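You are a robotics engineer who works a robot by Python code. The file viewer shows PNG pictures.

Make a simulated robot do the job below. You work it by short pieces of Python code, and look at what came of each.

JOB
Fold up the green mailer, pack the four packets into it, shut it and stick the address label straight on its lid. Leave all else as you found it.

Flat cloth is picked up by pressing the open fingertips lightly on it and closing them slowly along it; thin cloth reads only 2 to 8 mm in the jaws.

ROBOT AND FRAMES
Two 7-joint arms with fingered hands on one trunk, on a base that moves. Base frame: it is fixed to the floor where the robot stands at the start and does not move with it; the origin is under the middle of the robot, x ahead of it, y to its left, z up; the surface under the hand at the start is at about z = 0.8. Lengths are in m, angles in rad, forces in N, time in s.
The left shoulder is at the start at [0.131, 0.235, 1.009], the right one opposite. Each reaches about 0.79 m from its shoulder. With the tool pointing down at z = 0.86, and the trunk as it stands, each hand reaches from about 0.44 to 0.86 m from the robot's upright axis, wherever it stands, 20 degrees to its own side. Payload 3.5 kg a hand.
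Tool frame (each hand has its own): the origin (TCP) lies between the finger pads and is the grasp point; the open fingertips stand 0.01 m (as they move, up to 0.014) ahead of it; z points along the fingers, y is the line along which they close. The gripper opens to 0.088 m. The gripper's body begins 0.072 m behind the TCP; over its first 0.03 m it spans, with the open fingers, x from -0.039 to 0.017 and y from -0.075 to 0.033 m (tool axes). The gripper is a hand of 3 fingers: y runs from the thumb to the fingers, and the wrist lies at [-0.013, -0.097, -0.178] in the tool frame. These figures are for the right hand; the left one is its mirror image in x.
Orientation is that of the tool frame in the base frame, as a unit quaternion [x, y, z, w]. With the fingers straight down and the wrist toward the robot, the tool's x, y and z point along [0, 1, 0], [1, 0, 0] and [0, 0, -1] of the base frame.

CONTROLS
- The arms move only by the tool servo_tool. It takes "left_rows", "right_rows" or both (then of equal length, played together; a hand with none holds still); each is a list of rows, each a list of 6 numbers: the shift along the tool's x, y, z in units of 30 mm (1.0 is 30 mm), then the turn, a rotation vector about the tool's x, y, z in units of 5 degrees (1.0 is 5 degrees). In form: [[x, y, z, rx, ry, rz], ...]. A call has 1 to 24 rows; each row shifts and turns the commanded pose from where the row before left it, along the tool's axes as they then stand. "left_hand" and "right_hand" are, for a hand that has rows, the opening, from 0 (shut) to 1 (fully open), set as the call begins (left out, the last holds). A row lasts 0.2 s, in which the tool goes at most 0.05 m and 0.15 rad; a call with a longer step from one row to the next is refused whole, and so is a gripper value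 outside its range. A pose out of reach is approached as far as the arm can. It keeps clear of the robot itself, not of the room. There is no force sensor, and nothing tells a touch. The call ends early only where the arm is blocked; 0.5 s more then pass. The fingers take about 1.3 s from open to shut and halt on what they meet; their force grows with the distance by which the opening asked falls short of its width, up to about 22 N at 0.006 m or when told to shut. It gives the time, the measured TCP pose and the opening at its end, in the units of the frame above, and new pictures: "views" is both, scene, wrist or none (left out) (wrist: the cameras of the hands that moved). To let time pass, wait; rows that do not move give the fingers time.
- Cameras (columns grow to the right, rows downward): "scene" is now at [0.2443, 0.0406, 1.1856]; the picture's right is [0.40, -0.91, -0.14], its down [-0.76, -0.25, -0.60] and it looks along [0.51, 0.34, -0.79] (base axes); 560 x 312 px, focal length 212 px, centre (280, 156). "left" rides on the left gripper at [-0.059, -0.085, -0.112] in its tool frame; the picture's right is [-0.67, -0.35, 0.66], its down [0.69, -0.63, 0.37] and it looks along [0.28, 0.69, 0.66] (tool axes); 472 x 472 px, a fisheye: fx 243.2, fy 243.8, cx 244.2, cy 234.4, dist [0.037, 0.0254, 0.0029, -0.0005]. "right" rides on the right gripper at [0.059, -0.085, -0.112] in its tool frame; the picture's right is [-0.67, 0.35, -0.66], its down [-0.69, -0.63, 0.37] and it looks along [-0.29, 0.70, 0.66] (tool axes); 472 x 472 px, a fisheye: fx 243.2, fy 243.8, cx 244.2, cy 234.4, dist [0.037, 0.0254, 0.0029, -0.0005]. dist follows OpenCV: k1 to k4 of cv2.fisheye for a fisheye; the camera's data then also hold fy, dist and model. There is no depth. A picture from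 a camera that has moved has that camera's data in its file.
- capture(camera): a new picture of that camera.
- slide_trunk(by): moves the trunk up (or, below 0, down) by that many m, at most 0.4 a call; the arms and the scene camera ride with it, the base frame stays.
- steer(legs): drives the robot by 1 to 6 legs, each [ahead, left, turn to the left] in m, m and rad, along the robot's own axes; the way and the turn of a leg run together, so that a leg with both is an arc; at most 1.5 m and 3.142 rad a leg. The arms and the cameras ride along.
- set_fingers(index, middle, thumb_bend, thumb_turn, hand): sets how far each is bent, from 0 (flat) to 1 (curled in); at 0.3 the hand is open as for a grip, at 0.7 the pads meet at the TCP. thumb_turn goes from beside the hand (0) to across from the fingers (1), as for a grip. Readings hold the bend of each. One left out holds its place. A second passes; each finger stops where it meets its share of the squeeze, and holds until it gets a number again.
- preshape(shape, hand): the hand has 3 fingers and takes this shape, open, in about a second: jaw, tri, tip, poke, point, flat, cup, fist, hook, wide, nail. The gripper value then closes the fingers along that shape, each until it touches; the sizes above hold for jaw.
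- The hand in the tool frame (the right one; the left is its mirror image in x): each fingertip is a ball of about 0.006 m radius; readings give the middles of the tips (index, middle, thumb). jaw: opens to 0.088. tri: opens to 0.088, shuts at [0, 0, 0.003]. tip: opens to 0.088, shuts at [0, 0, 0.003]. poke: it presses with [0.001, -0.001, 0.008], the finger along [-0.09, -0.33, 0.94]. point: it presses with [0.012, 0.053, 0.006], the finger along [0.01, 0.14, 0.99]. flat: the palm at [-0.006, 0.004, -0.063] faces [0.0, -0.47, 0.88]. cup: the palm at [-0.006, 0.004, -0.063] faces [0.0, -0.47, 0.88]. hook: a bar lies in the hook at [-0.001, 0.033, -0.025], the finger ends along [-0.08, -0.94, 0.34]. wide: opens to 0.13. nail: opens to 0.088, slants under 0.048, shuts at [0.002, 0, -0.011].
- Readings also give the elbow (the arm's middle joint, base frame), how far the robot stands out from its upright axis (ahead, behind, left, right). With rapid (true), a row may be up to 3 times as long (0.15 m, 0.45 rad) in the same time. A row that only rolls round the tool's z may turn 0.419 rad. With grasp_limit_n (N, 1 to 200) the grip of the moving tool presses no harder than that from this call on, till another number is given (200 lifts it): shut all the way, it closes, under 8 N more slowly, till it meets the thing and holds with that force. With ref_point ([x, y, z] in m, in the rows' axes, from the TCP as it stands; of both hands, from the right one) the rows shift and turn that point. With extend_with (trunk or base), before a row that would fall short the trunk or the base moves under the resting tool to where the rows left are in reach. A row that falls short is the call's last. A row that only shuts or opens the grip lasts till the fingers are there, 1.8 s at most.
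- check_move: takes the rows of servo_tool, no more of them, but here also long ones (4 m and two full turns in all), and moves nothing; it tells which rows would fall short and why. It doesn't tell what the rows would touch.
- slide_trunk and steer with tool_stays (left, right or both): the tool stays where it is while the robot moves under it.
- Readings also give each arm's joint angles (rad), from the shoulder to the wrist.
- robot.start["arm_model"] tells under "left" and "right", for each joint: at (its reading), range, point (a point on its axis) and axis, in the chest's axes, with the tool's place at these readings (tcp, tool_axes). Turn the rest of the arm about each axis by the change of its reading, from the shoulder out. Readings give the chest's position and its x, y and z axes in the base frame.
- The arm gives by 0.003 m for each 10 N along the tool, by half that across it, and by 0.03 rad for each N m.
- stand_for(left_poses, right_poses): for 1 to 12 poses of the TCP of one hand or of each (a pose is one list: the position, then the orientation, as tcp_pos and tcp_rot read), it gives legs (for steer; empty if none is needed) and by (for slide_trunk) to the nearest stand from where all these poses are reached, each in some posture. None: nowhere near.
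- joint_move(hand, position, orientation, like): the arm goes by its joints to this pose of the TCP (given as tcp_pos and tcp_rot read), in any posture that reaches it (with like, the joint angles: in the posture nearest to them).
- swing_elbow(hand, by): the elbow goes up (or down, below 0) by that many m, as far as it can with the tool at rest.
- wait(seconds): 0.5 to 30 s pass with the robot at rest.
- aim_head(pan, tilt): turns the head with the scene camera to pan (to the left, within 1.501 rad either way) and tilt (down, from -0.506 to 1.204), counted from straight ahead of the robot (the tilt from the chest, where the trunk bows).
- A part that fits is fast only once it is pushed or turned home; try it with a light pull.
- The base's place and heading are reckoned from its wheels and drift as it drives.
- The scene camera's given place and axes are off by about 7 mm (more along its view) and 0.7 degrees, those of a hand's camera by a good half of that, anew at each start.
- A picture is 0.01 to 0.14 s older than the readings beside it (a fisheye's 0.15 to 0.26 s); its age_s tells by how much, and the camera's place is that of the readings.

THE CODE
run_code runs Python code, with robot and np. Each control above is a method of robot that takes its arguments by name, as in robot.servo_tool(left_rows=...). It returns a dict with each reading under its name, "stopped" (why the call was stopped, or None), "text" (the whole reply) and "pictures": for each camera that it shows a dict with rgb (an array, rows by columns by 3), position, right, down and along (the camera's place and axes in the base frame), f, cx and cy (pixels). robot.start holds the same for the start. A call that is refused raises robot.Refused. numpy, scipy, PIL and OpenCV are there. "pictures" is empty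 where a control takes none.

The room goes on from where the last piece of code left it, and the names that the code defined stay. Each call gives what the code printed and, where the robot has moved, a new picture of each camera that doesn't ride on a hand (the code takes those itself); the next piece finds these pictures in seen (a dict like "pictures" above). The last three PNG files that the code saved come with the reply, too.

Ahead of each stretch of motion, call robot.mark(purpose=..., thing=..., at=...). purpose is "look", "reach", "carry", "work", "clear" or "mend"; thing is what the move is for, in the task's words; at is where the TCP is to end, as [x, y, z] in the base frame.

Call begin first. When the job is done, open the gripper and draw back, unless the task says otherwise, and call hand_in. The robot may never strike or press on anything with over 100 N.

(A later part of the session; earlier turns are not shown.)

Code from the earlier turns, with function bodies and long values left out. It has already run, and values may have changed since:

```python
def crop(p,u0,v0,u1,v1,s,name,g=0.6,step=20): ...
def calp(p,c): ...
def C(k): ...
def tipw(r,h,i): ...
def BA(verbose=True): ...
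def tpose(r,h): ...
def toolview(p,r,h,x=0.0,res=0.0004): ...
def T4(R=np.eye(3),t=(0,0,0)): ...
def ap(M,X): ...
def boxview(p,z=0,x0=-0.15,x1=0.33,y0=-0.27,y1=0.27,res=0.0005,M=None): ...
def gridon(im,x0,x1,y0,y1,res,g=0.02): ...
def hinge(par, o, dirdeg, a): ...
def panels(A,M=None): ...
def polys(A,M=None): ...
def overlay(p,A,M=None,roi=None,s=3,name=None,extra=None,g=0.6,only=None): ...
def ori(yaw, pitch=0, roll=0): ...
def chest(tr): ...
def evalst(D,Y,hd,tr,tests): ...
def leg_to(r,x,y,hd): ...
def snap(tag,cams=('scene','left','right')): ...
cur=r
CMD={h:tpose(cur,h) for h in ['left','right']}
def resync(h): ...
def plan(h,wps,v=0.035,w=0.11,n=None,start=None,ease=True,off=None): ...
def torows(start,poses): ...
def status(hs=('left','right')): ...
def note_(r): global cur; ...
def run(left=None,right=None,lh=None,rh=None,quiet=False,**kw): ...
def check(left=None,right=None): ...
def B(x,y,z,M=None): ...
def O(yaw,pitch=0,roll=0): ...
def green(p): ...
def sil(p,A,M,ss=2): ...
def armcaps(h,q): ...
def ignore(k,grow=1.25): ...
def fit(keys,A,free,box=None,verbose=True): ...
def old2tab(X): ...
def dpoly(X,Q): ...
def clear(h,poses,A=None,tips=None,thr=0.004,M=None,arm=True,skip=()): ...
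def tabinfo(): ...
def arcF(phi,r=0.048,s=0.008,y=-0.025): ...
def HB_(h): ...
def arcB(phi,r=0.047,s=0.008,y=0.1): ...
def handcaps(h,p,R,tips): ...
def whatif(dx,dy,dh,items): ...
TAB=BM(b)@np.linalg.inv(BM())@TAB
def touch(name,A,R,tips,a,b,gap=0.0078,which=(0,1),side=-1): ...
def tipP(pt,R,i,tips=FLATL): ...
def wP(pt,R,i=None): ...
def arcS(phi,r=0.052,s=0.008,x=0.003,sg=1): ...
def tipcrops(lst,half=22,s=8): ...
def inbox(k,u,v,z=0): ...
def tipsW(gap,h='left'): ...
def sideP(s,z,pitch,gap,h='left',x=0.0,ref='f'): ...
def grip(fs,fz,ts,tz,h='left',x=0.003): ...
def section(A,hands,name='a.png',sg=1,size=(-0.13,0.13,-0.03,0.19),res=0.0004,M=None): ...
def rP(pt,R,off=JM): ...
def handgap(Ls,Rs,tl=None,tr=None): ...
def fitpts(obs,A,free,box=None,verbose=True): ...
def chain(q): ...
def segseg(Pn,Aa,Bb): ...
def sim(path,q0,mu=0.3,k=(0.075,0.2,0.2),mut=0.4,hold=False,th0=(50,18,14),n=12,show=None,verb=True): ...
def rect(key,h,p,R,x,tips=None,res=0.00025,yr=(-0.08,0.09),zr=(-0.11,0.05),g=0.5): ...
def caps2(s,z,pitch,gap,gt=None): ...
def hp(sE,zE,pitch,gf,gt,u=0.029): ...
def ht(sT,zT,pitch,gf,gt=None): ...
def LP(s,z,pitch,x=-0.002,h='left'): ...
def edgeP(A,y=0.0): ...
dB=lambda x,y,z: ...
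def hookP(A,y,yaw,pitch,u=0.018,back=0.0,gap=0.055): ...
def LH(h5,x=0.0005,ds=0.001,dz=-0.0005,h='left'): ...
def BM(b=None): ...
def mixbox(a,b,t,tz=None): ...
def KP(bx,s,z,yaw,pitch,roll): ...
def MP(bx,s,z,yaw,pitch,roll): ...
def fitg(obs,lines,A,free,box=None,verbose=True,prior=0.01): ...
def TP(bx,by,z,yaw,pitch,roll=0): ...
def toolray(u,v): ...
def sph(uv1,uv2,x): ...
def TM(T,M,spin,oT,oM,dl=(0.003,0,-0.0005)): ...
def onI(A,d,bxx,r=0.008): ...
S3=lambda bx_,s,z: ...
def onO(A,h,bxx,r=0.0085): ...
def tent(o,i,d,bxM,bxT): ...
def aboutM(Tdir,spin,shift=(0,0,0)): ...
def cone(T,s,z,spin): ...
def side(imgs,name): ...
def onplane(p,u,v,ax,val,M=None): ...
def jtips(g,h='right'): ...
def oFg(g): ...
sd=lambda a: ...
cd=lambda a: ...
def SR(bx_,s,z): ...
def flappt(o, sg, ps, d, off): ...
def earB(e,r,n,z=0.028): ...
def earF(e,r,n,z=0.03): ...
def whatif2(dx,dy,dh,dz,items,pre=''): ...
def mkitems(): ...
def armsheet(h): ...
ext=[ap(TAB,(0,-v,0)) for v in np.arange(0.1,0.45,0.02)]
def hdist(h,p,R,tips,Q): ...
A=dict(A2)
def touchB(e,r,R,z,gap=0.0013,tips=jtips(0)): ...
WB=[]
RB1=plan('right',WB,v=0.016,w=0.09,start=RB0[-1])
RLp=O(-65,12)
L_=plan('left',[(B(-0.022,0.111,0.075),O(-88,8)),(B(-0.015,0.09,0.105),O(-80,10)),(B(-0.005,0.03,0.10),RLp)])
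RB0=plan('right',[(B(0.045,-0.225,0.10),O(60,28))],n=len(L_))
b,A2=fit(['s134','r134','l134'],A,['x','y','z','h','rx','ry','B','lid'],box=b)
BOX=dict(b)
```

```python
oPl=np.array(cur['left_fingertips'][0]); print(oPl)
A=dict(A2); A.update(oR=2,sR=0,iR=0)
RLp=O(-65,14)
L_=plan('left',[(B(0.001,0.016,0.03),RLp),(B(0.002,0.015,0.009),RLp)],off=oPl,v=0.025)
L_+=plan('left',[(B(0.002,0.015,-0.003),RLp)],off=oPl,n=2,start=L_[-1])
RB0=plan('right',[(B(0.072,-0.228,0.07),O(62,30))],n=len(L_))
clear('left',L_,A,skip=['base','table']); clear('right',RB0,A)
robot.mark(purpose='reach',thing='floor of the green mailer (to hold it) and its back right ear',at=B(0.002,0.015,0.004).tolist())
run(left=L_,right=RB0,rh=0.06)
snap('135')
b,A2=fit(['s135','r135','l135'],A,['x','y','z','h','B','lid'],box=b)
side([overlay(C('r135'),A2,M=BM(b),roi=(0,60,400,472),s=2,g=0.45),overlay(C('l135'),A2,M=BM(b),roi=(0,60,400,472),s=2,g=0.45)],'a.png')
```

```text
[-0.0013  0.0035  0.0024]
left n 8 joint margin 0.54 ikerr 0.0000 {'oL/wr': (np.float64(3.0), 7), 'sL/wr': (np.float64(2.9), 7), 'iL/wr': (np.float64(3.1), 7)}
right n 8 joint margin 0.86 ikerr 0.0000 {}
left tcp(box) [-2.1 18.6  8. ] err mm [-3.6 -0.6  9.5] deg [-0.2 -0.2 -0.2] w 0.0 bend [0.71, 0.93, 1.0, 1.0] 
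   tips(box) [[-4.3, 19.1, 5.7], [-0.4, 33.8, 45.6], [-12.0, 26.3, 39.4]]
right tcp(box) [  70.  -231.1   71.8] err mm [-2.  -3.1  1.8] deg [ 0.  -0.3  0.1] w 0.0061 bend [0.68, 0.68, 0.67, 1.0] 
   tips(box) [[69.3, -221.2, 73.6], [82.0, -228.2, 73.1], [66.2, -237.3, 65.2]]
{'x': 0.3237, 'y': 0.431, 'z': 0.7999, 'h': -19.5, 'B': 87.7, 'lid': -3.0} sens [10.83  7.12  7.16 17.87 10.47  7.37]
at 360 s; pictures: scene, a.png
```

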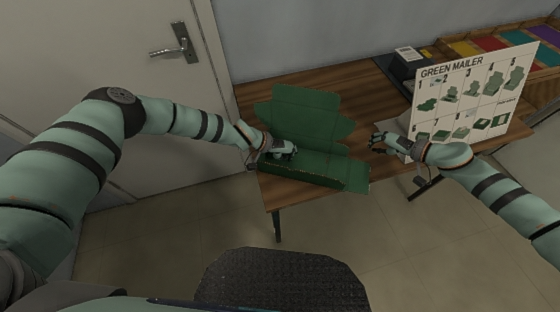

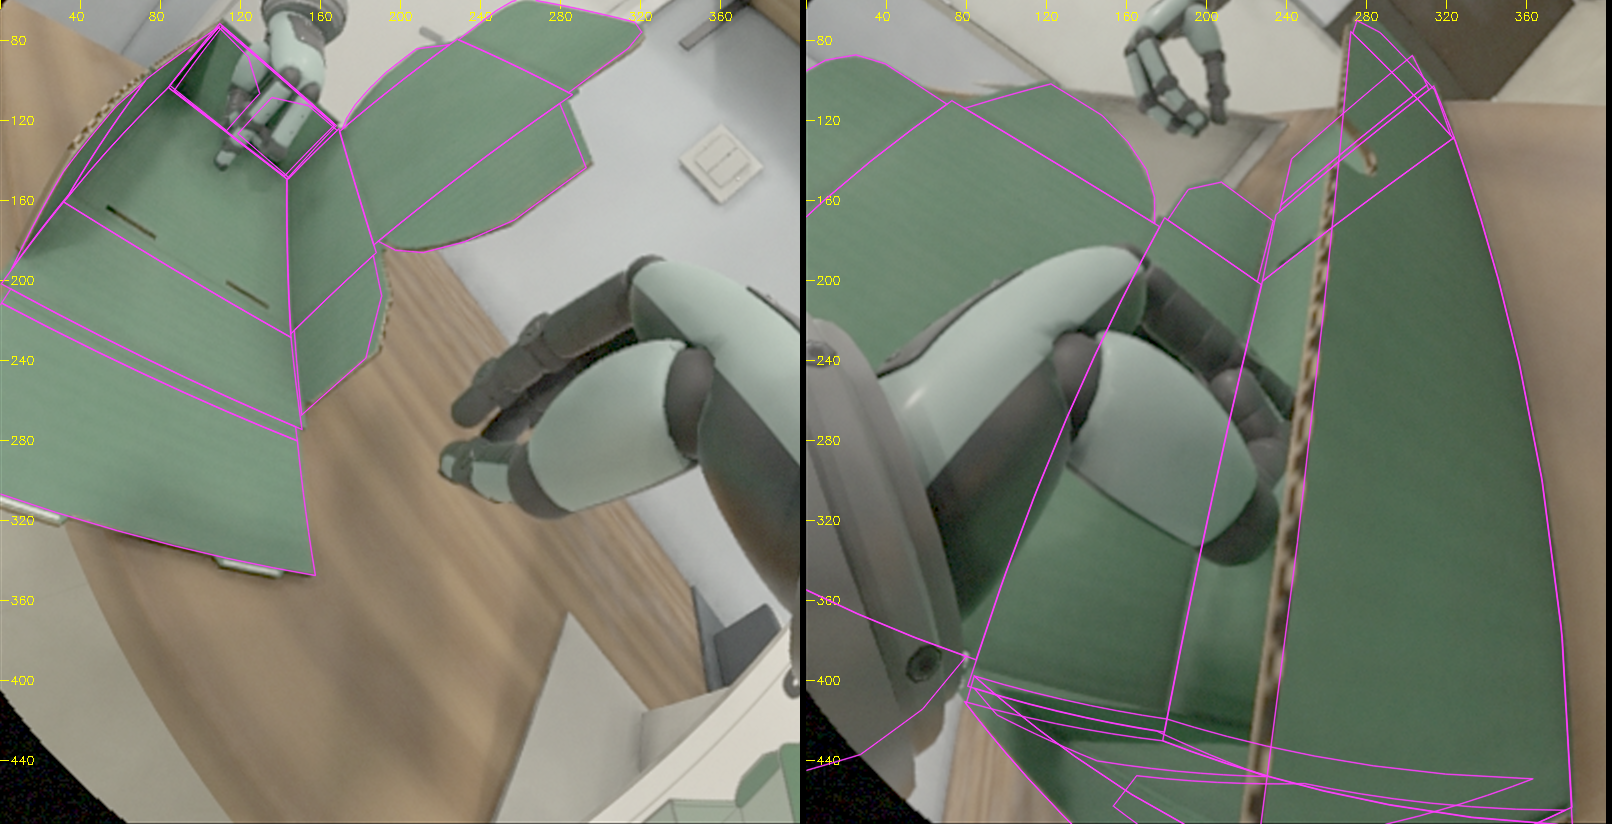

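```python
BOX=dict(b); BOX.update(z=0.802,rx=0,ry=0); A=dict(A2); A.update(B=86.5,lid=-1)
bias=dB(0.002,0.0015,-0.0005)
WB=[]
for e,r,R,z in [(0,.047,O(64,30),.027),(30,.046,O(64,30),.027),(60,.044,O(62,30),.027),(90,.043,O(55,30),.027),(120,.043,O(45,31),.028),(150,.043,O(33,31),.029),(176,.043,O(24,31),.030)]:
    p,n,nm,X=touchB(e,r,R,z); WB.append((p+bias,R))
RB=plan('right',[(earB(0,.066,0.027,.042)+bias,O(64,30)),(earB(0,.049,0.023,.028)+bias,O(64,30))]+WB[1:],v=0.017,w=0.1)
clear('right',RB,A,tips=jtips(0),skip=['eBR'],thr=0.005); handgap([CMD['left']],RB,None,jtips(0))
robot.mark(purpose='work',thing='back right ear of the green mailer',at=RB[-1][0].tolist())
run(right=RB,rh=0.0)
snap('136')
side([crop(C('r136'),60,140,360,400,3,None,g=0.4),crop(C('l136'),120,100,300,260,4,None,g=0.4)],'a.png')
```

```text
right n 17 joint margin 0.79 ikerr 0.0000 {'sheet/wr': (np.float64(43.8), 3), 'wR/palm': (np.float64(2.6), 6), 'B/f1': (np.float64(-0.6), 16), 'lid/f1': (np.float64(-0.7), 16), 'eFR/wr': (np.float64(4.6), 16), 'B/tip1': (np.float64(1.2), 16), 'lid/tip1': (np.float64(1.1), 16)}
hand gap (np.float64(0.058), 16, 'f1', 'tip0')
right tcp(box) [ 43.6 -66.4  30.4] err mm [-4.  -1.6  0.9] deg [ 0.2 -0.1  0.1] w 0.0 bend [0.72, 0.72, 0.74, 1.0] 
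   tips(box) [[41.3, -62.8, 28.2], [48.4, -72.2, 29.5], [44.8, -67.2, 31.4]]
at 364 s; pictures: scene, a.png
```

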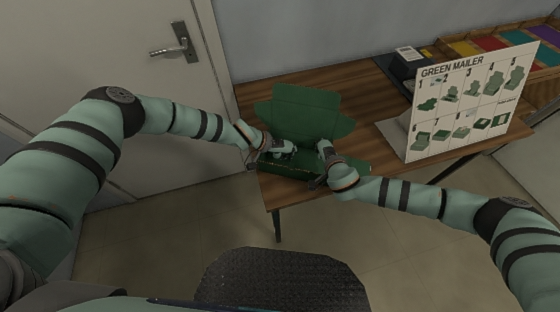

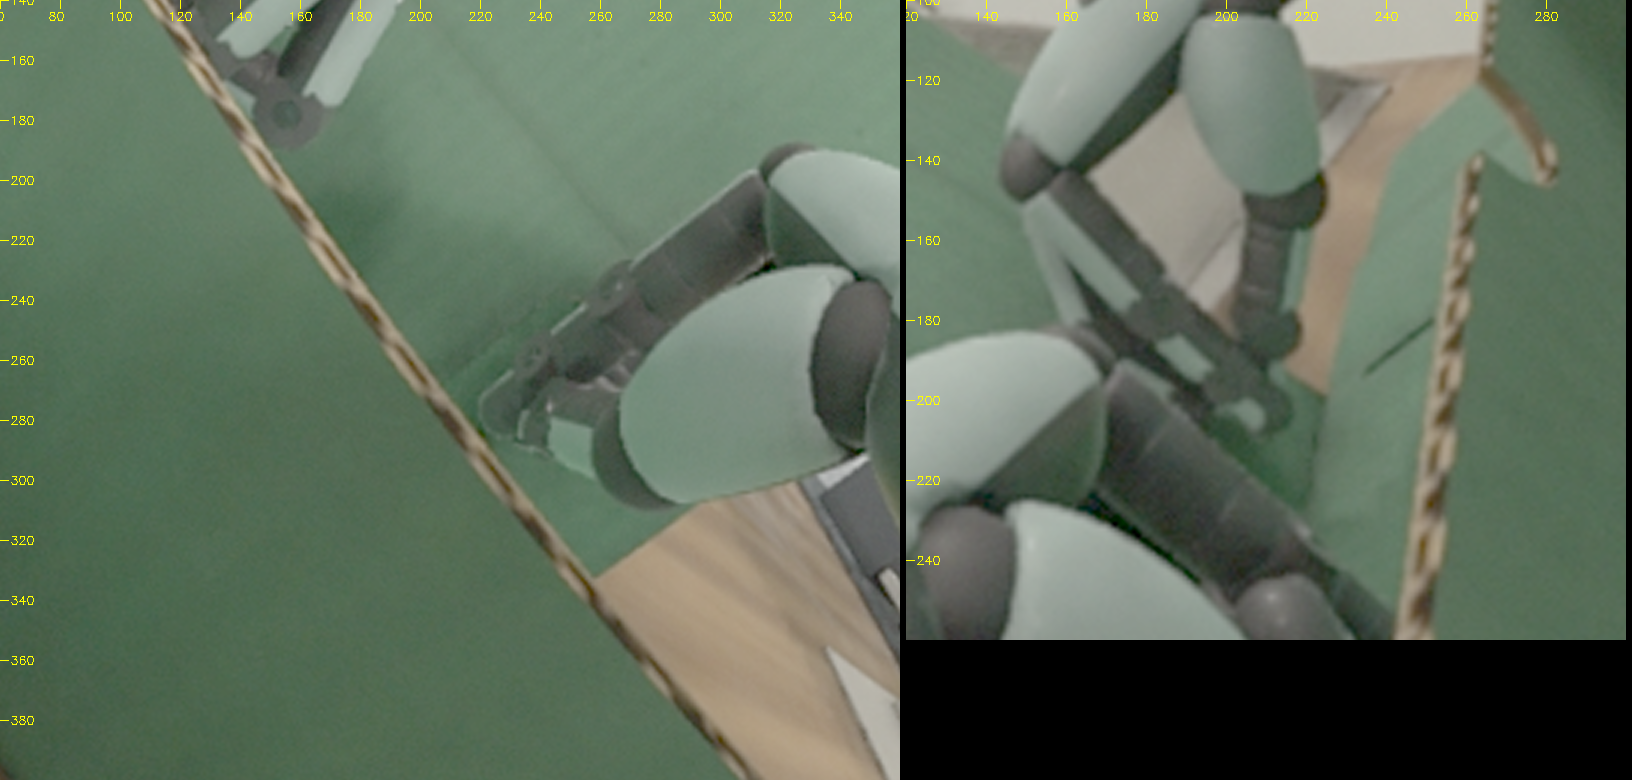

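```python
G=0.6
def touchF(e,r,R,z,gap=0.0003,tips=jtips(G)):
    Q=polys(dict(A,eFR=e),BM())['eFR']
    for n in np.arange(0.026,0,-0.0005):
        p=earF(e,r,n,z)-R@oFg(G)
        cs=[c for c in handcaps('right',p,R,tips) if c[3] in('f0','f1','tip0','tip1')]
        X=np.concatenate([np.linspace(a,b_,10) for a,b_,_,_ in cs]); d=dpoly(X,Q)-np.repeat([c[2] for c in cs],10)
        if d.min()<gap: break
    return p,n,cs[d.argmin()//10][3]
WF=[]; A['eBR']=86
for e,r,R,z in [(0,.044,O(24,14),.032),(30,.042,O(22,13),.032),(60,.040,O(18,12),.032),(90,.038,O(14,10),.032),(115,.036,O(10,8),.032),(138,.036,O(6,6),.032)]:
    p,n,nm=touchF(e,r,R,z); WF.append((p+bias,R)); print(e,round(n,4),nm,(ap(np.linalg.inv(BM()),p)*1000).round())
    clear('right',[(p,R)],dict(A,eFR=e),tips=jtips(G),thr=0.006,arm=False)
p,R=CMD['right']
R1_=plan('right',[(p+dB(0.007,0,0),R)],n=2)
R1_+=plan('right',[(p+dB(-0.012,-0.004,0.012),R),(B(0.012,-0.085,0.075),O(24,24)),(B(-0.01,-0.10,0.098),O(24,20))],start=R1_[-1],v=0.025)
R2_=plan('right',[(B(-0.07,-0.15,0.098),O(26,16)),(WF[0][0]+dB(-0.012,-0.004,0.045),O(25,14)),(WF[0][0]+dB(-0.007,0,0.002),O(24,14))],start=R1_[-1],v=0.03)
clear('right',R1_,dict(A,eBR=170),tips=jtips(0)); clear('right',R2_,A,tips=jtips(G))
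R3_=plan('right',WF[1:]+[(B(-0.060,-0.080,0.032),O(4,5))],start=R2_[-1],v=0.016,w=0.1)
clear('right',R2_+R3_,None,tips=jtips(G)); check(right=R1_+R2_+R3_); handgap([CMD['left']],R1_+R2_+R3_,None,jtips(G))
```

```text
0 0.0105 tip1 [-104. -163.   27.]
right n 1 joint margin 9.00 ikerr 0.0000 {'eFR/tip1': (np.float64(0.3), 0)}
30 0.007 tip0 [ -79. -158.   28.]
right n 1 joint margin 9.00 ikerr 0.0000 {'eFR/f0': (np.float64(2.7), 0), 'eFR/tip0': (np.float64(0.2), 0), 'eFR/tip1': (np.float64(0.4), 0)}
60 0.0105 tip0 [ -65. -145.   28.]
right n 1 joint margin 9.00 ikerr 0.0000 {'eFR/f0': (np.float64(0.8), 0), 'eFR/tip0': (np.float64(-0.1), 0)}
90 0.014 tip0 [ -57. -128.   29.]
right n 1 joint margin 9.00 ikerr 0.0000 {'eFR/f0': (np.float64(0.4), 0), 'eFR/tip0': (np.float64(0.2), 0)}
115 0.0145 tip0 [ -57. -110.   31.]
right n 1 joint margin 9.00 ikerr 0.0000 {'eFR/f0': (np.float64(1.4), 0), 'eFR/tip0': (np.float64(0.2), 0)}
138 0.012 tip0 [-63. -91.  32.]
right n 1 joint margin 9.00 ikerr 0.0000 {'eFR/f0': (np.float64(3.1), 0), 'eFR/tip0': (np.float64(-0.1), 0)}
right n 8 joint margin 0.41 ikerr 0.0000 {'B/f1': (np.float64(-6.4), 1), 'B/tip1': (np.float64(-5.6), 1), 'lid/f1': (np.float64(-7.6), 1), 'lid/tip1': (np.float64(-5.8), 1), 'eBR/f1': (np.float64(-0.1), 0), 'eBR/tip0': (np.float64(-6.1), 1), 'eBR/tip1': (np.float64(-5.0), 0), 'B/tip0': (np.float64(1.4), 1), 'eBR/tip2': (np.float64(1.7), 1)}
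right n 8 joint margin 0.11 ikerr 0.0000 {}
right n 17 joint margin 0.11 ikerr 0.0000 {}
right every row is in reach
right fingertips at the last pose, as now bent (base frame): [[0.238, 0.379, 0.833], [0.238, 0.367, 0.833], [0.239, 0.373, 0.835]]
hand gap (np.float64(0.06), 2, 'palm', 'f0')
at 364 s; pictures: scene
```

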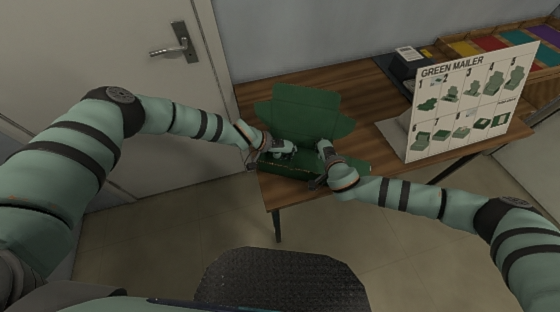

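```python
robot.mark(purpose='work',thing='back right ear of the green mailer',at=R1_[1][0].tolist())
run(right=R1_,quiet=True)
robot.mark(purpose='reach',thing='front right ear of the green mailer',at=R2_[-1][0].tolist())
run(right=R2_,rh=G); status(['left'])
snap('137')
A2=dict(A)
for k in range(2): b,A2=fit(['s137','r137','l137'],A2,['x','y','h','eBR'],box=b)
side([overlay(C('r137'),A2,M=BM(b),roi=(0,60,400,472),s=2,g=0.45),overlay(C('l137'),A2,M=BM(b),roi=(120,80,320,280),s=4,g=0.45)],'a.png')
```

```text
right tcp(box) [-109.4 -162.9   29.2] err mm [-0.2 -1.3  0.6] deg [ 0.1 -0.2  0.2] w 0.0522 bend [0.46, 0.46, 0.47, 1.0] 
   tips(box) [[-82.8, -144.8, 34.5], [-77.2, -158.2, 33.7], [-137.6, -175.9, 19.6]]
left tcp(box) [ 0.9 20.7  8.2] err mm [-1.9  1.9  9.7] deg [-0.3 -0.5 -0. ] w 0.0 bend [0.68, 0.93, 1.0, 1.0] 
   tips(box) [[1.6, 16.8, 6.2], [2.5, 36.0, 45.8], [-8.9, 29.7, 41.3]]
{'x': 0.3273, 'y': 0.4269, 'h': -16.8, 'eBR': 87.2} sens [ 9.62  8.39 13.73  0.55]
{'x': 0.3273, 'y': 0.4269, 'h': -16.8, 'eBR': 87.1} sens [ 9.86  8.4  13.82  0.43]
at 368 s; pictures: scene, a.png
```

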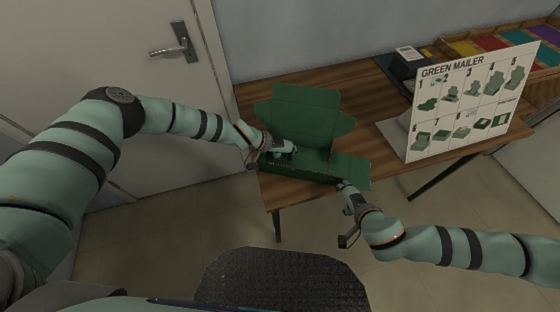

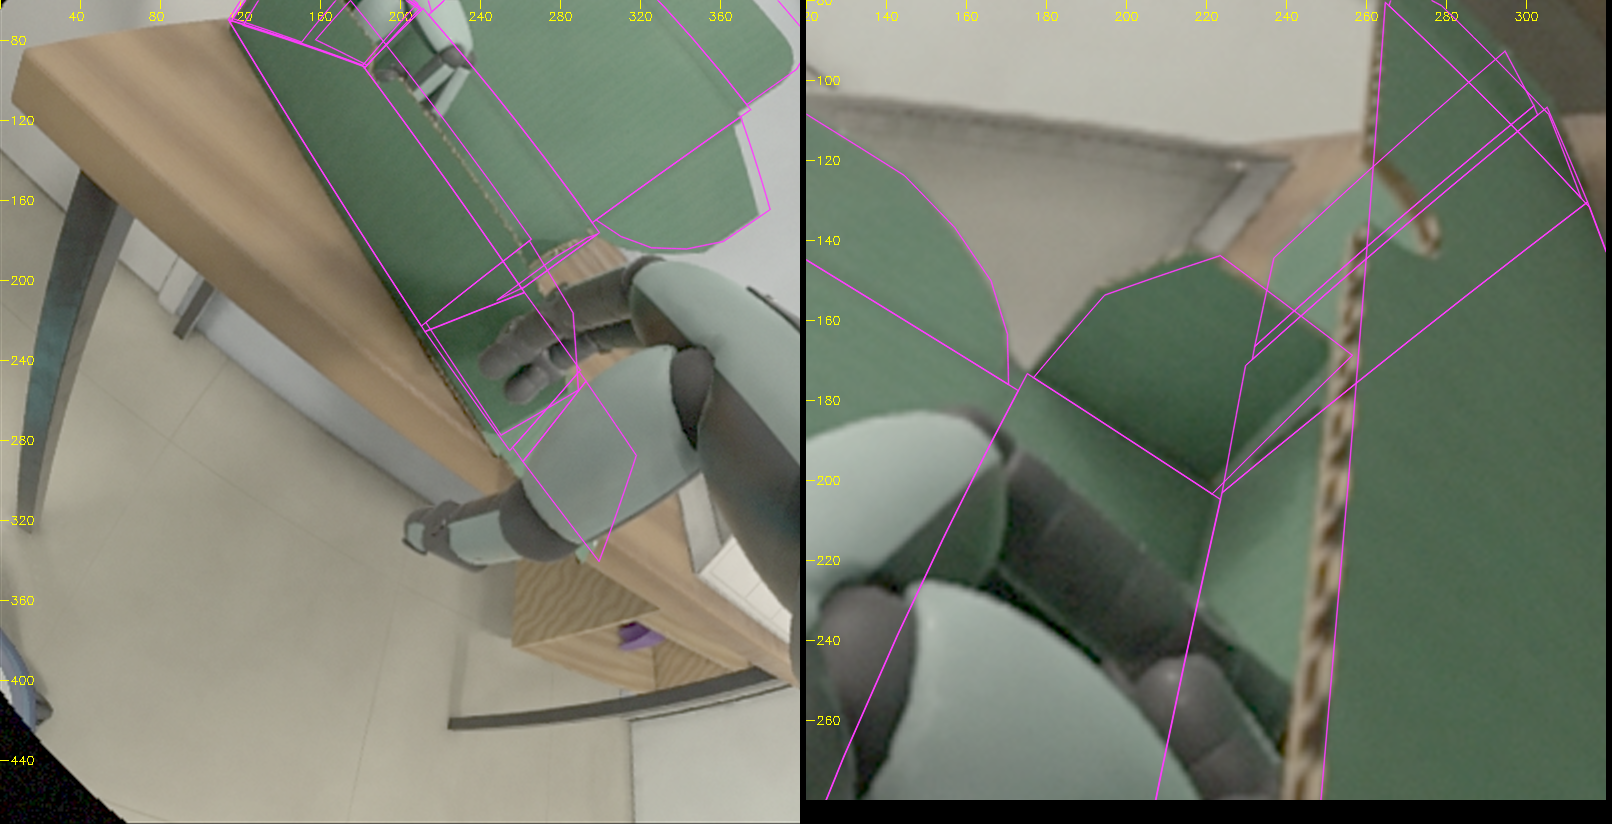

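```python
BOX=dict(b); BOX.update(z=0.802,rx=0,ry=0); A=dict(A2); bias=dB(0.001,0.0015,-0.0005)
WF=[]
for e,r,R,z in [(0,.044,O(22,14),.032),(30,.042,O(20,13),.032),(60,.040,O(17,12),.032),(90,.038,O(13,10),.032),(115,.036,O(9,8),.032),(138,.036,O(5,6),.032)]:
    p,n,nm=touchF(e,r,R,z); WF.append((p+bias,R))
R3_=plan('right',WF+[(B(-0.060,-0.080,0.032),O(3,5))],v=0.016,w=0.1)
check(right=R3_)
robot.mark(purpose='work',thing='front right ear of the green mailer',at=R3_[-1][0].tolist())
run(right=R3_,quiet=True)
run(right=[CMD['right']]*4,rh=0.0)
snap('138')
side([crop(C('r138'),100,140,360,400,3,None,g=0.4),crop(C('l138'),160,40,360,240,4,None,g=0.4)],'a.png')
```

```text
right every row is in reach
right fingertips at the last pose, as now bent (base frame): [[0.277, 0.363, 0.835], [0.274, 0.35, 0.835], [0.213, 0.374, 0.83]]
right tcp(box) [-64.5 -82.4  30.9] err mm [-4.5 -2.4 -1.1] deg [-0.2 -0.3  0.4] w 0.015 bend [0.61, 0.66, 0.76, 1.0] 
   tips(box) [[-47.6, -77.0, 28.5], [-51.8, -90.7, 30.3], [-65.2, -83.2, 31.6]]
at 375 s; pictures: scene, a.png
```

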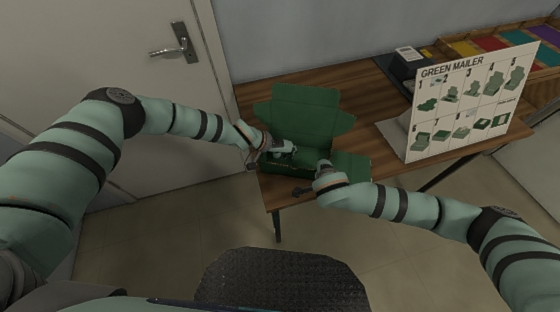

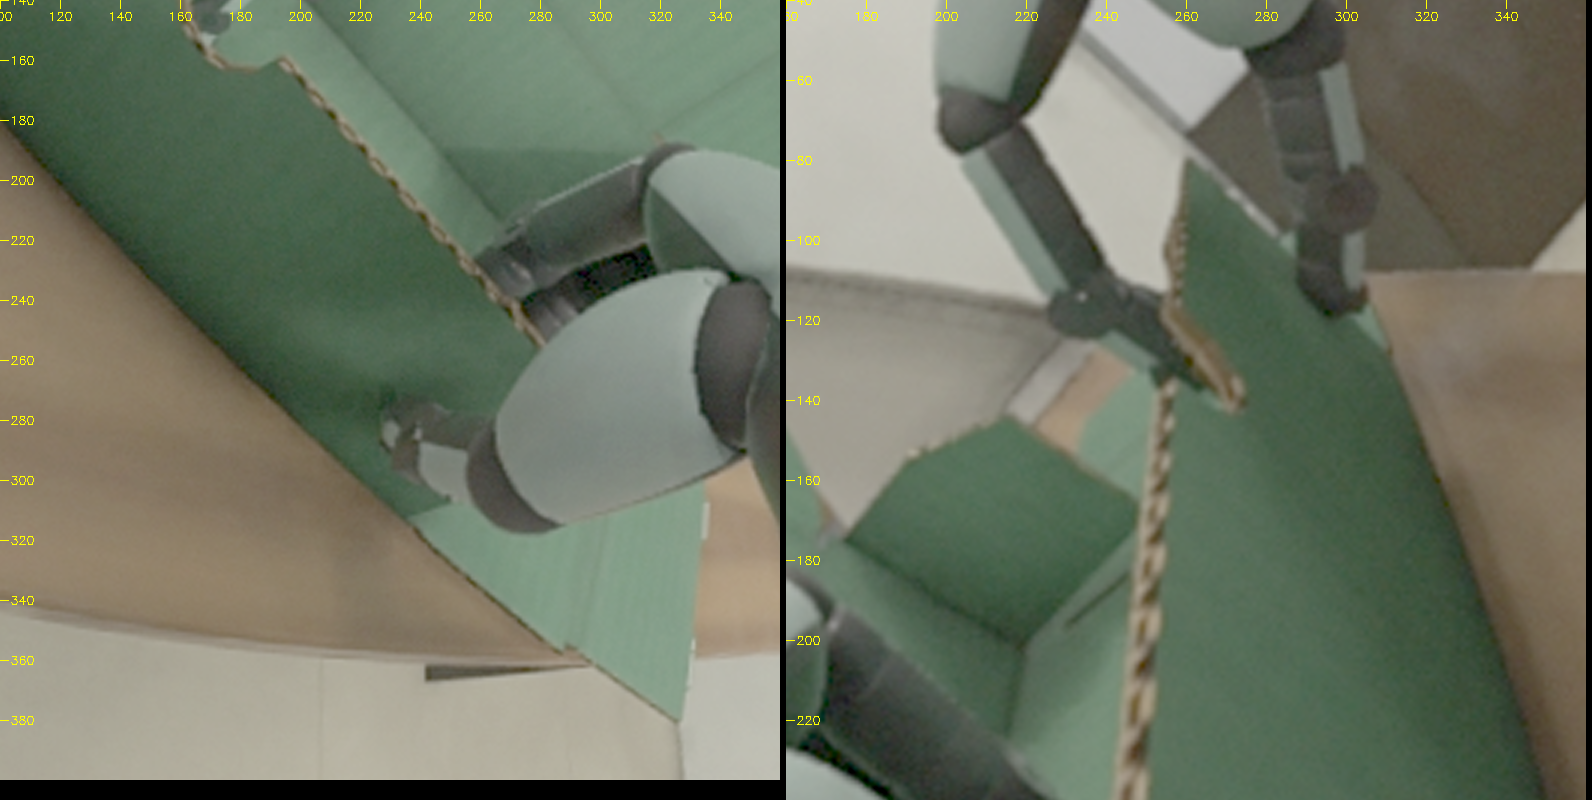

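```python
A2=dict(A,eFR=172)
for k in range(2): b,A2=fit(['s138','r138','l138'],A2,['x','y','h','F','eBR'],box=b)
BOX=dict(b); BOX.update(z=0.802,rx=0,ry=0); tabinfo(); status()
side([overlay(C('r138'),A2,M=BM(b),roi=(0,60,400,472),s=2,g=0.45),overlay(C('l138'),A2,M=BM(b),roi=(120,60,360,280),s=3.5,g=0.45)],'a.png')
```

```text
{'x': 0.3303, 'y': 0.4242, 'h': -15.7, 'F': 90.0, 'eBR': 84.7} sens [ 6.92 10.28 14.57  1.5   0.57]
{'x': 0.3303, 'y': 0.4242, 'h': -15.7, 'F': 90.0, 'eBR': 84.5} sens [ 6.91 10.37 14.58  1.55  0.56]
FL [133. -17.]; FR [  30. -214.]; ftopL [76. 10.]; ftopR [ -25. -182.]; lidL0 [ 301. -117.]; lidL1 [ 407. -173.]; wing [ 398. -104.]; rflap [ -28. -335.]; rout [   1. -272.]; c [ 139. -145.]; left tcp(box) [-4.  25.8  8. ] err mm [0.2 2.5 9.5] deg [-0.2 -0.5 -0. ] w 0.0 bend [0.66, 0.93, 1.0, 1.0] 
   tips(box) [[-2.5, 19.6, 5.8], [-1.4, 40.9, 45.7], [-13.2, 35.4, 41.1]]
right tcp(box) [-69.8 -79.3  30.9] err mm [-4.6 -2.3 -1.1] deg [-0.2 -0.3  0.4] w 0.015 bend [0.61, 0.66, 0.76, 1.0] 
   tips(box) [[-52.8, -74.2, 28.5], [-57.3, -87.8, 30.3], [-70.5, -80.0, 31.6]]
at 375 s; pictures: a.png
```

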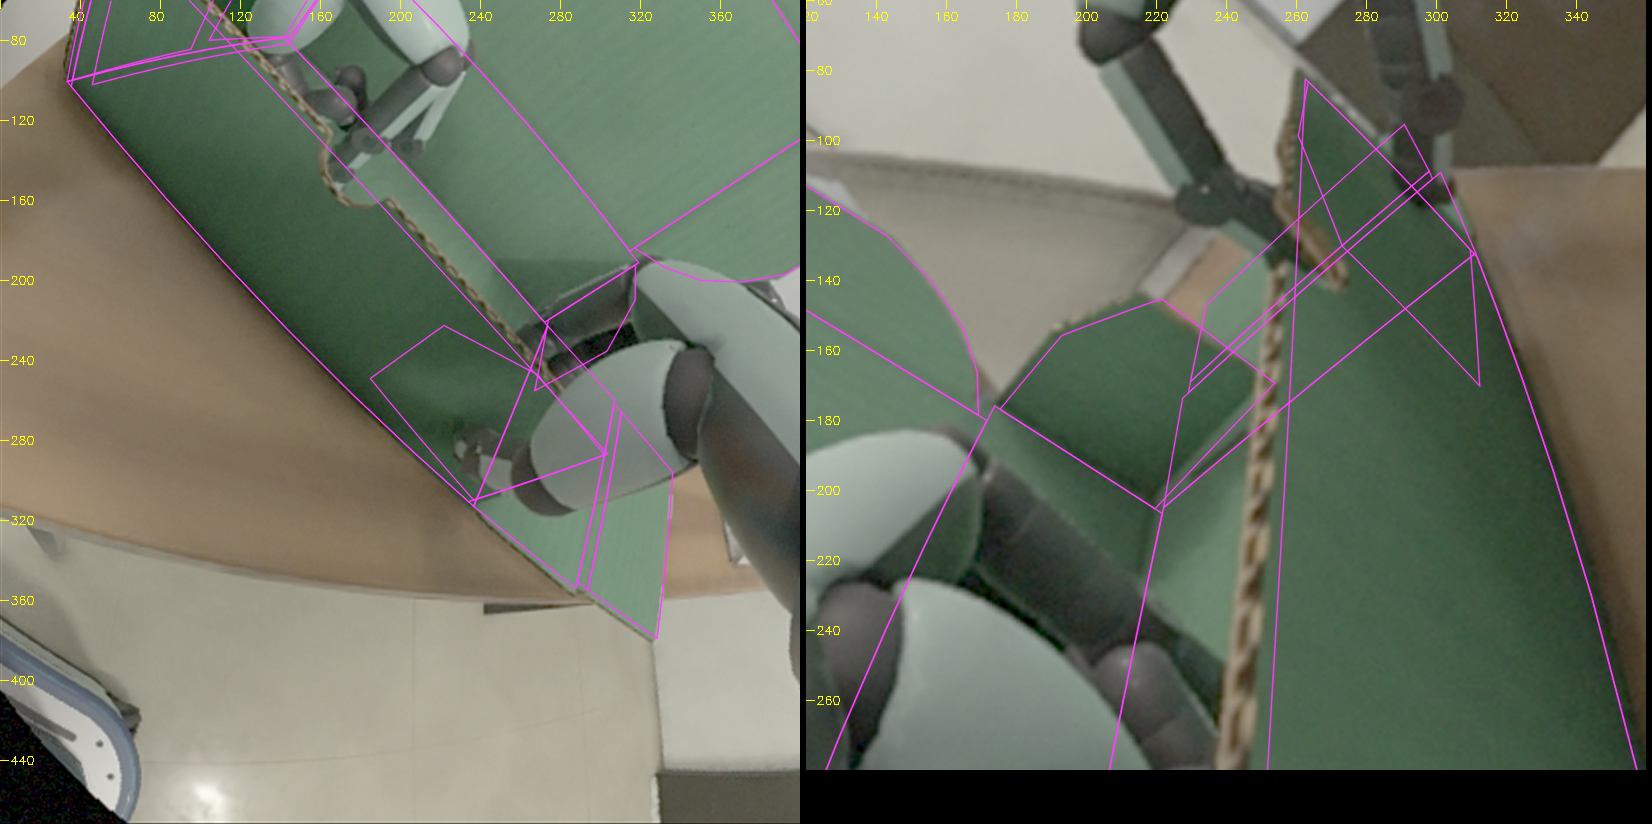

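```python
def tabclear(h,poses,tips):
    Ti=np.linalg.inv(TAB); best=(9,)
    for i,(p,R) in enumerate(poses):
        for a,b_,r_,n in handcaps(h,p,R,tips):
            X=ap(Ti,np.linspace(a,b_,8)); d=np.hypot(np.minimum(X[:,0],0),np.maximum(X[:,2],0))-r_
            if d.min()<best[0]: best=(round(float(d.min()),4),i,n)
    return best
A=dict(A2,eFR=86,eBR=86,F=91)
p,R=CMD['right']
R1_=plan('right',[(p+dB(0.004,-0.004,0.025),R),(B(-0.055,-0.10,0.092),O(12,10))],v=0.025)
gq=0.2; oq=oFg(gq); RP=O(70,62)
R2_=plan('right',[(B(-0.05,-0.17,0.10),O(35,25)),(B(-0.05,-0.262,0.055),O(62,50)),(B(-0.047,-0.272,0.012),RP),(B(-0.046,-0.264,-0.011),RP)],off=oq,start=R1_[-1])
clear('right',R2_,A,tips=jtips(gq),thr=0.008,skip=['table']); print(tabclear('right',R2_,jtips(gq))); check(right=R1_+R2_)
def Acfg(c): return dict(A,oR=c[0],sR=c[1],iR=c[2]-c[1])
for cfg,d,yaw,pit,g,bx_ in [((0,0,0),.060,70,62,.2,-.046),((12,3,6),.058,74,60,.2,-.046),((30,5,10),.055,80,56,.2,-.044),((55,7,14),.052,86,50,.2,-.041),((80,9,18),.05,90,44,.2,-.038),((91,14,30),.048,90,40,.5,-.035),((91,24,55),.046,90,37,.5,-.032),((91,35,90),.045,90,34,.5,-.03),((91,45,120),.045,90,23,.5,-.03),((91,50,135),.045,90,17,.5,-.03)]:
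    s,z=flappt(*cfg,d,0.0073); R=O(yaw,pit); p=SR(bx_,s,z)-R@oFg(g)
    print(cfg,'finger s,z',round(s*1000),round(z*1000),'thumb',(ap(np.linalg.inv(BM()),p+R@jtips(g)[2])*1000+[0,111,0]).round(),tabclear('right',[(p,R)],jtips(g)),end=' ')
    clear('right',[(p,R)],Acfg(cfg),tips=jtips(g),thr=0.004,skip=['table'],arm=False)
```

```text
right n 15 joint margin 0.26 ikerr 0.0000 {}
(0.0132, 14, 'tip1')
right every row is in reach
right fingertips at the last pose, as now bent (base frame): [[0.208, 0.186, 0.794], [0.218, 0.175, 0.79], [0.206, 0.173, 0.78]]
(0, 0, 0) finger s,z -133 -8 thumb [ -53. -147.  -35.] (0.0039, 0, 'tip1') right n 1 joint margin 9.00 ikerr 0.0000 {'iR/tip0': (np.float64(-4.4), 0), 'iR/tip1': (np.float64(-1.5), 0)}
(12, 3, 6) finger s,z -129 26 thumb [ -52. -144.   -0.] (0.0187, 0, 'tip2') right n 1 joint margin 9.00 ikerr 0.0000 {'iR/tip0': (np.float64(-3.4), 0), 'iR/tip1': (np.float64(-1.2), 0)}
(30, 5, 10) finger s,z -110 66 thumb [ -49. -127.   41.] (0.0389, 0, 'tip2') right n 1 joint margin 9.00 ikerr 0.0000 {'iR/tip0': (np.float64(-1.4), 0), 'iR/tip1': (np.float64(-1.3), 0)}
(55, 7, 14) finger s,z -66 105 thumb [-44. -87.  83.] (0.0779, 0, 'tip2') right n 1 joint margin 9.00 ikerr 0.0000 {'iR/tip0': (np.float64(1.1), 0), 'iR/tip1': (np.float64(1.2), 0)}
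(80, 9, 18) finger s,z -12 122 thumb [-40. -34. 101.] (0.0964, 0, 'tip2') right n 1 joint margin 9.00 ikerr 0.0000 {'iR/tip0': (np.float64(1.0), 0), 'iR/tip1': (np.float64(0.9), 0)}
(91, 14, 30) finger s,z 22 117 thumb [-37. -22.  81.] (0.0764, 0, 'tip2') right n 1 joint margin 9.00 ikerr 0.0000 {'iR/tip0': (np.float64(0.7), 0), 'iR/tip1': (np.float64(0.5), 0)}
(91, 24, 55) finger s,z 39 103 thumb [-34.  -7.  70.] (0.0652, 0, 'tip2') right n 1 joint margin 9.00 ikerr 0.0000 {'oR/tip2': (np.float64(2.7), 0), 'sR/tip2': (np.float64(2.6), 0), 'iR/tip0': (np.float64(0.3), 0), 'iR/tip1': (np.float64(0.3), 0)}
(91, 35, 90) finger s,z 51 77 thumb [-32.   4.  46.] (0.0416, 0, 'tip2') right n 1 joint margin 9.00 ikerr 0.0000 {'eFR/tip2': (np.float64(-6.2), 0), 'oR/tip2': (np.float64(-6.1), 0), 'sR/tip2': (np.float64(3.4), 0), 'iR/tip0': (np.float64(-0.0), 0), 'iR/tip1': (np.float64(0.2), 0)}
(91, 45, 120) finger s,z 49 53 thumb [-32.  -3.  32.] (0.0268, 0, 'tip2') right n 1 joint margin 9.00 ikerr 0.0000 {'eFR/tip2': (np.float64(-3.1), 0), 'oR/tip2': (np.float64(-3.3), 0), 'iR/tip0': (np.float64(0.0), 0), 'iR/tip1': (np.float64(0.4), 0)}
(91, 50, 135) finger s,z 44 42 thumb [-32. -10.  26.] (0.0214, 0, 'tip2') right n 1 joint margin 9.00 ikerr 0.0000 {'oR/tip2': (np.float64(3.9), 0), 'iR/tip0': (np.float64(0.2), 0), 'iR/tip1': (np.float64(0.6), 0)}
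at 375 s; pictures: scene
```

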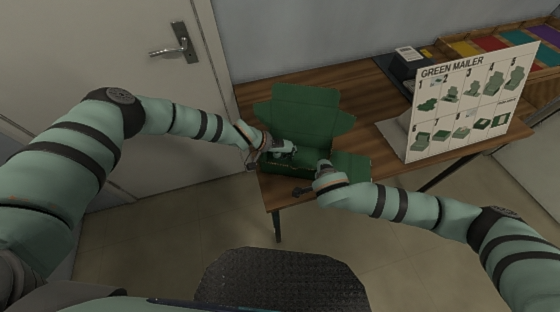

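```python
pl,Rl=CMD['left']
robot.mark(purpose='clear',thing='front right ear of the green mailer',at=R1_[-1][0].tolist())
run(right=[CMD['right']]+R1_,rh=0.5,quiet=True)
L_=plan('left',[(pl+dB(0.003,-0.005,-0.004),Rl)],n=4)
robot.mark(purpose='reach',thing='right side flap of the green mailer',at=R2_[-1][0].tolist())
run(left=L_,right=R2_,rh=gq)
snap('139'); print(armsheet('right'))
A2=dict(A)
for k in range(2): b,A2=fit(['s139','r139','l139'],A2,['x','y','h','eBR','eFR','oR'],box=b)
side([overlay(C('r139'),A2,M=BM(b),roi=(60,100,400,400),s=2.5,g=0.45),overlay(C('l139'),A2,M=BM(b),roi=(120,60,360,280),s=3,g=0.45)],'a.png')
overlay(C('s139'),A2,M=BM(b),roi=(280,130,400,220),s=8,g=0.4,name='b.png')
```

```text
left tcp(box) [-3.2 20.6  7.8] err mm [-2.   2.3 13.3] deg [-0.4 -0.4 -0.1] w 0.0 bend [0.7, 0.93, 1.0, 1.0] 
   tips(box) [[-4.6, 17.9, 5.3], [-0.6, 35.8, 45.4], [-12.4, 30.3, 40.9]]
right tcp(box) [ -50.3 -272.2  -21.7] err mm [0.9 0.1 0.9] deg [ 0.1 -0.3  0. ] w 0.0162 bend [0.63, 0.62, 0.64, 1.0] 
   tips(box) [[-51.5, -261.7, -10.7], [-38.3, -266.2, -10.0], [-51.2, -276.3, -36.3]]
(0.105, 'palm')
{'x': 0.3311, 'y': 0.4253, 'h': -14.8, 'eBR': 86.7, 'eFR': 89.8, 'oR': -0.4} sens [ 9.39  8.   12.94  0.48  0.41  1.06]
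{'x': 0.3312, 'y': 0.4253, 'h': -14.9, 'eBR': 87.6, 'eFR': 83.4, 'oR': -0.0} sens [ 9.45  8.02 13.05  0.45  0.28  1.17]
at 382 s; pictures: scene, a.png, b.png
```

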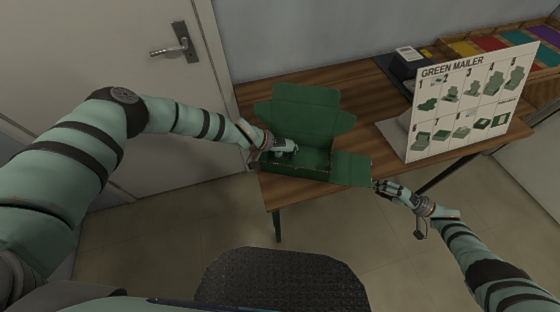

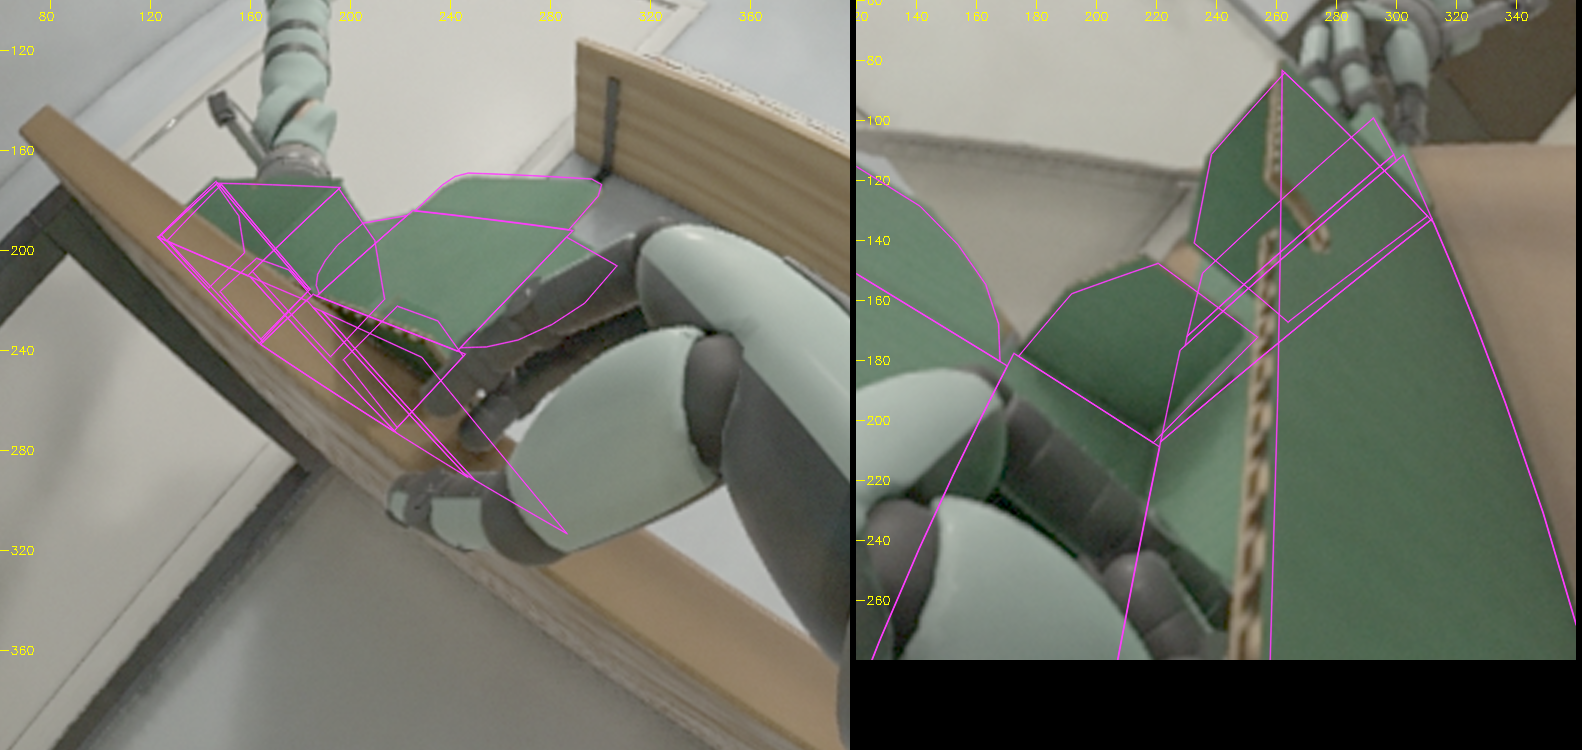

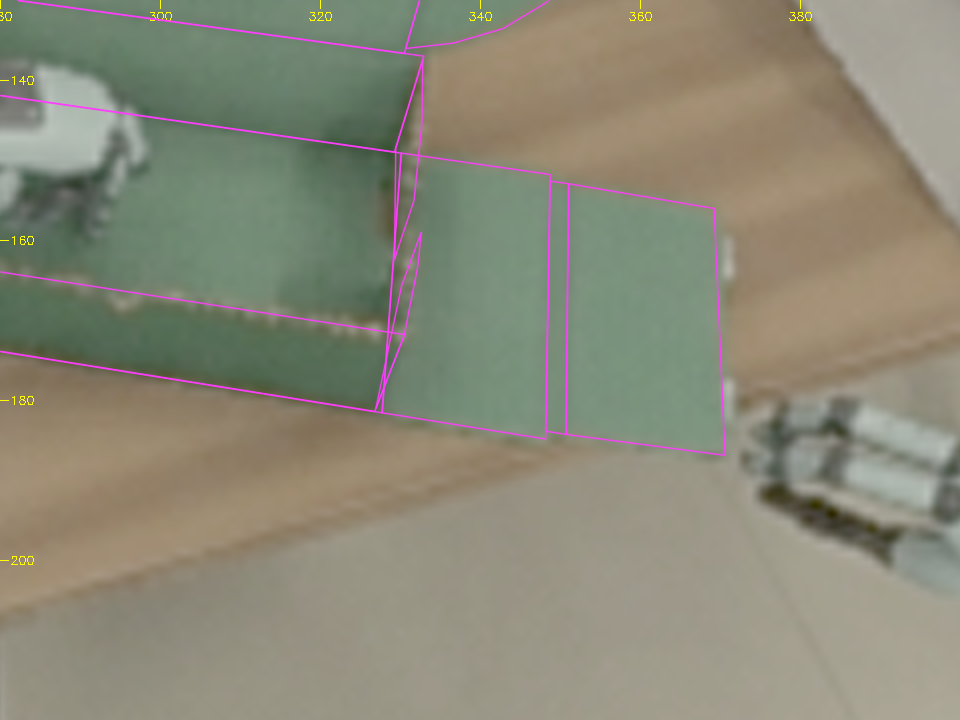

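```python
BOX=dict(b); BOX.update(z=0.802,rx=0,ry=0); A=dict(A2,eFR=86,oR=0); bias=dB(0.0,0.001,0)
def FP(cfg,d,yaw,pit,g,bx_,off=0.0073):
    s,z=flappt(*cfg,d,off); R=O(yaw,pit); return (SR(bx_,s,z)-R@oFg(g)+bias,R)
W1=[(B(-0.048,-0.246,-0.0105)-RP@oq,RP),FP((5,1,2),.057,72,62,.2,-.047,.009),FP((14,3,6),.056,75,60,.2,-.046,.008),FP((30,5,10),.054,80,56,.2,-.044),FP((52,7,14),.051,86,50,.2,-.041)]
R1_=plan('right',W1,v=0.016,w=0.1)
print(len(R1_),tabclear('right',R1_,jtips(.2))); clear('right',R1_,None,tips=jtips(.2),skip=['table'])
robot.mark(purpose='work',thing='right side flap of the green mailer',at=R1_[-1][0].tolist())
run(right=R1_); status(['left'])
snap('140')
A2=Acfg((52,7,14))
for k in range(2): b,A2=fit(['s140','r140','l140'],A2,['x','y','h','oR','iR'],box=b)
side([overlay(C('r140'),A2,M=BM(b),roi=(40,100,380,440),s=2.3,g=0.45),overlay(C('s140'),A2,M=BM(b),roi=(280,120,400,220),s=7,g=0.4)],'a.png')
```

```text
11 (0.0025, 2, 'tip1')
right n 11 joint margin 0.49 ikerr 0.0000 {}
right tcp(box) [ -43.4 -194.8   92.3] err mm [ 0.4 -1.7  0.9] deg [ 0.1 -0.5 -0.2] w 0.0165 bend [0.61, 0.62, 0.63, 1.0] 
   tips(box) [[-48.0, -181.8, 101.8], [-33.5, -183.9, 101.7], [-43.5, -203.0, 77.9]]
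left tcp(box) [-3.6 19.4  7.8] err mm [-2.1  2.4 13.3] deg [-0.4 -0.4 -0. ] w 0.0 bend [0.7, 0.93, 1.0, 1.0] 
   tips(box) [[-4.1, 15.2, 5.6], [-0.8, 34.5, 45.4], [-12.6, 29.2, 40.9]]
{'x': 0.3308, 'y': 0.4256, 'h': -15.1, 'oR': 43.2, 'iR': 29.5} sens [ 9.71  8.16 14.14  3.63  1.15]
{'x': 0.3308, 'y': 0.4256, 'h': -15.1, 'oR': 43.2, 'iR': 29.6} sens [ 9.75  8.31 14.13  3.63  1.24]
at 385 s; pictures: scene, a.png
```

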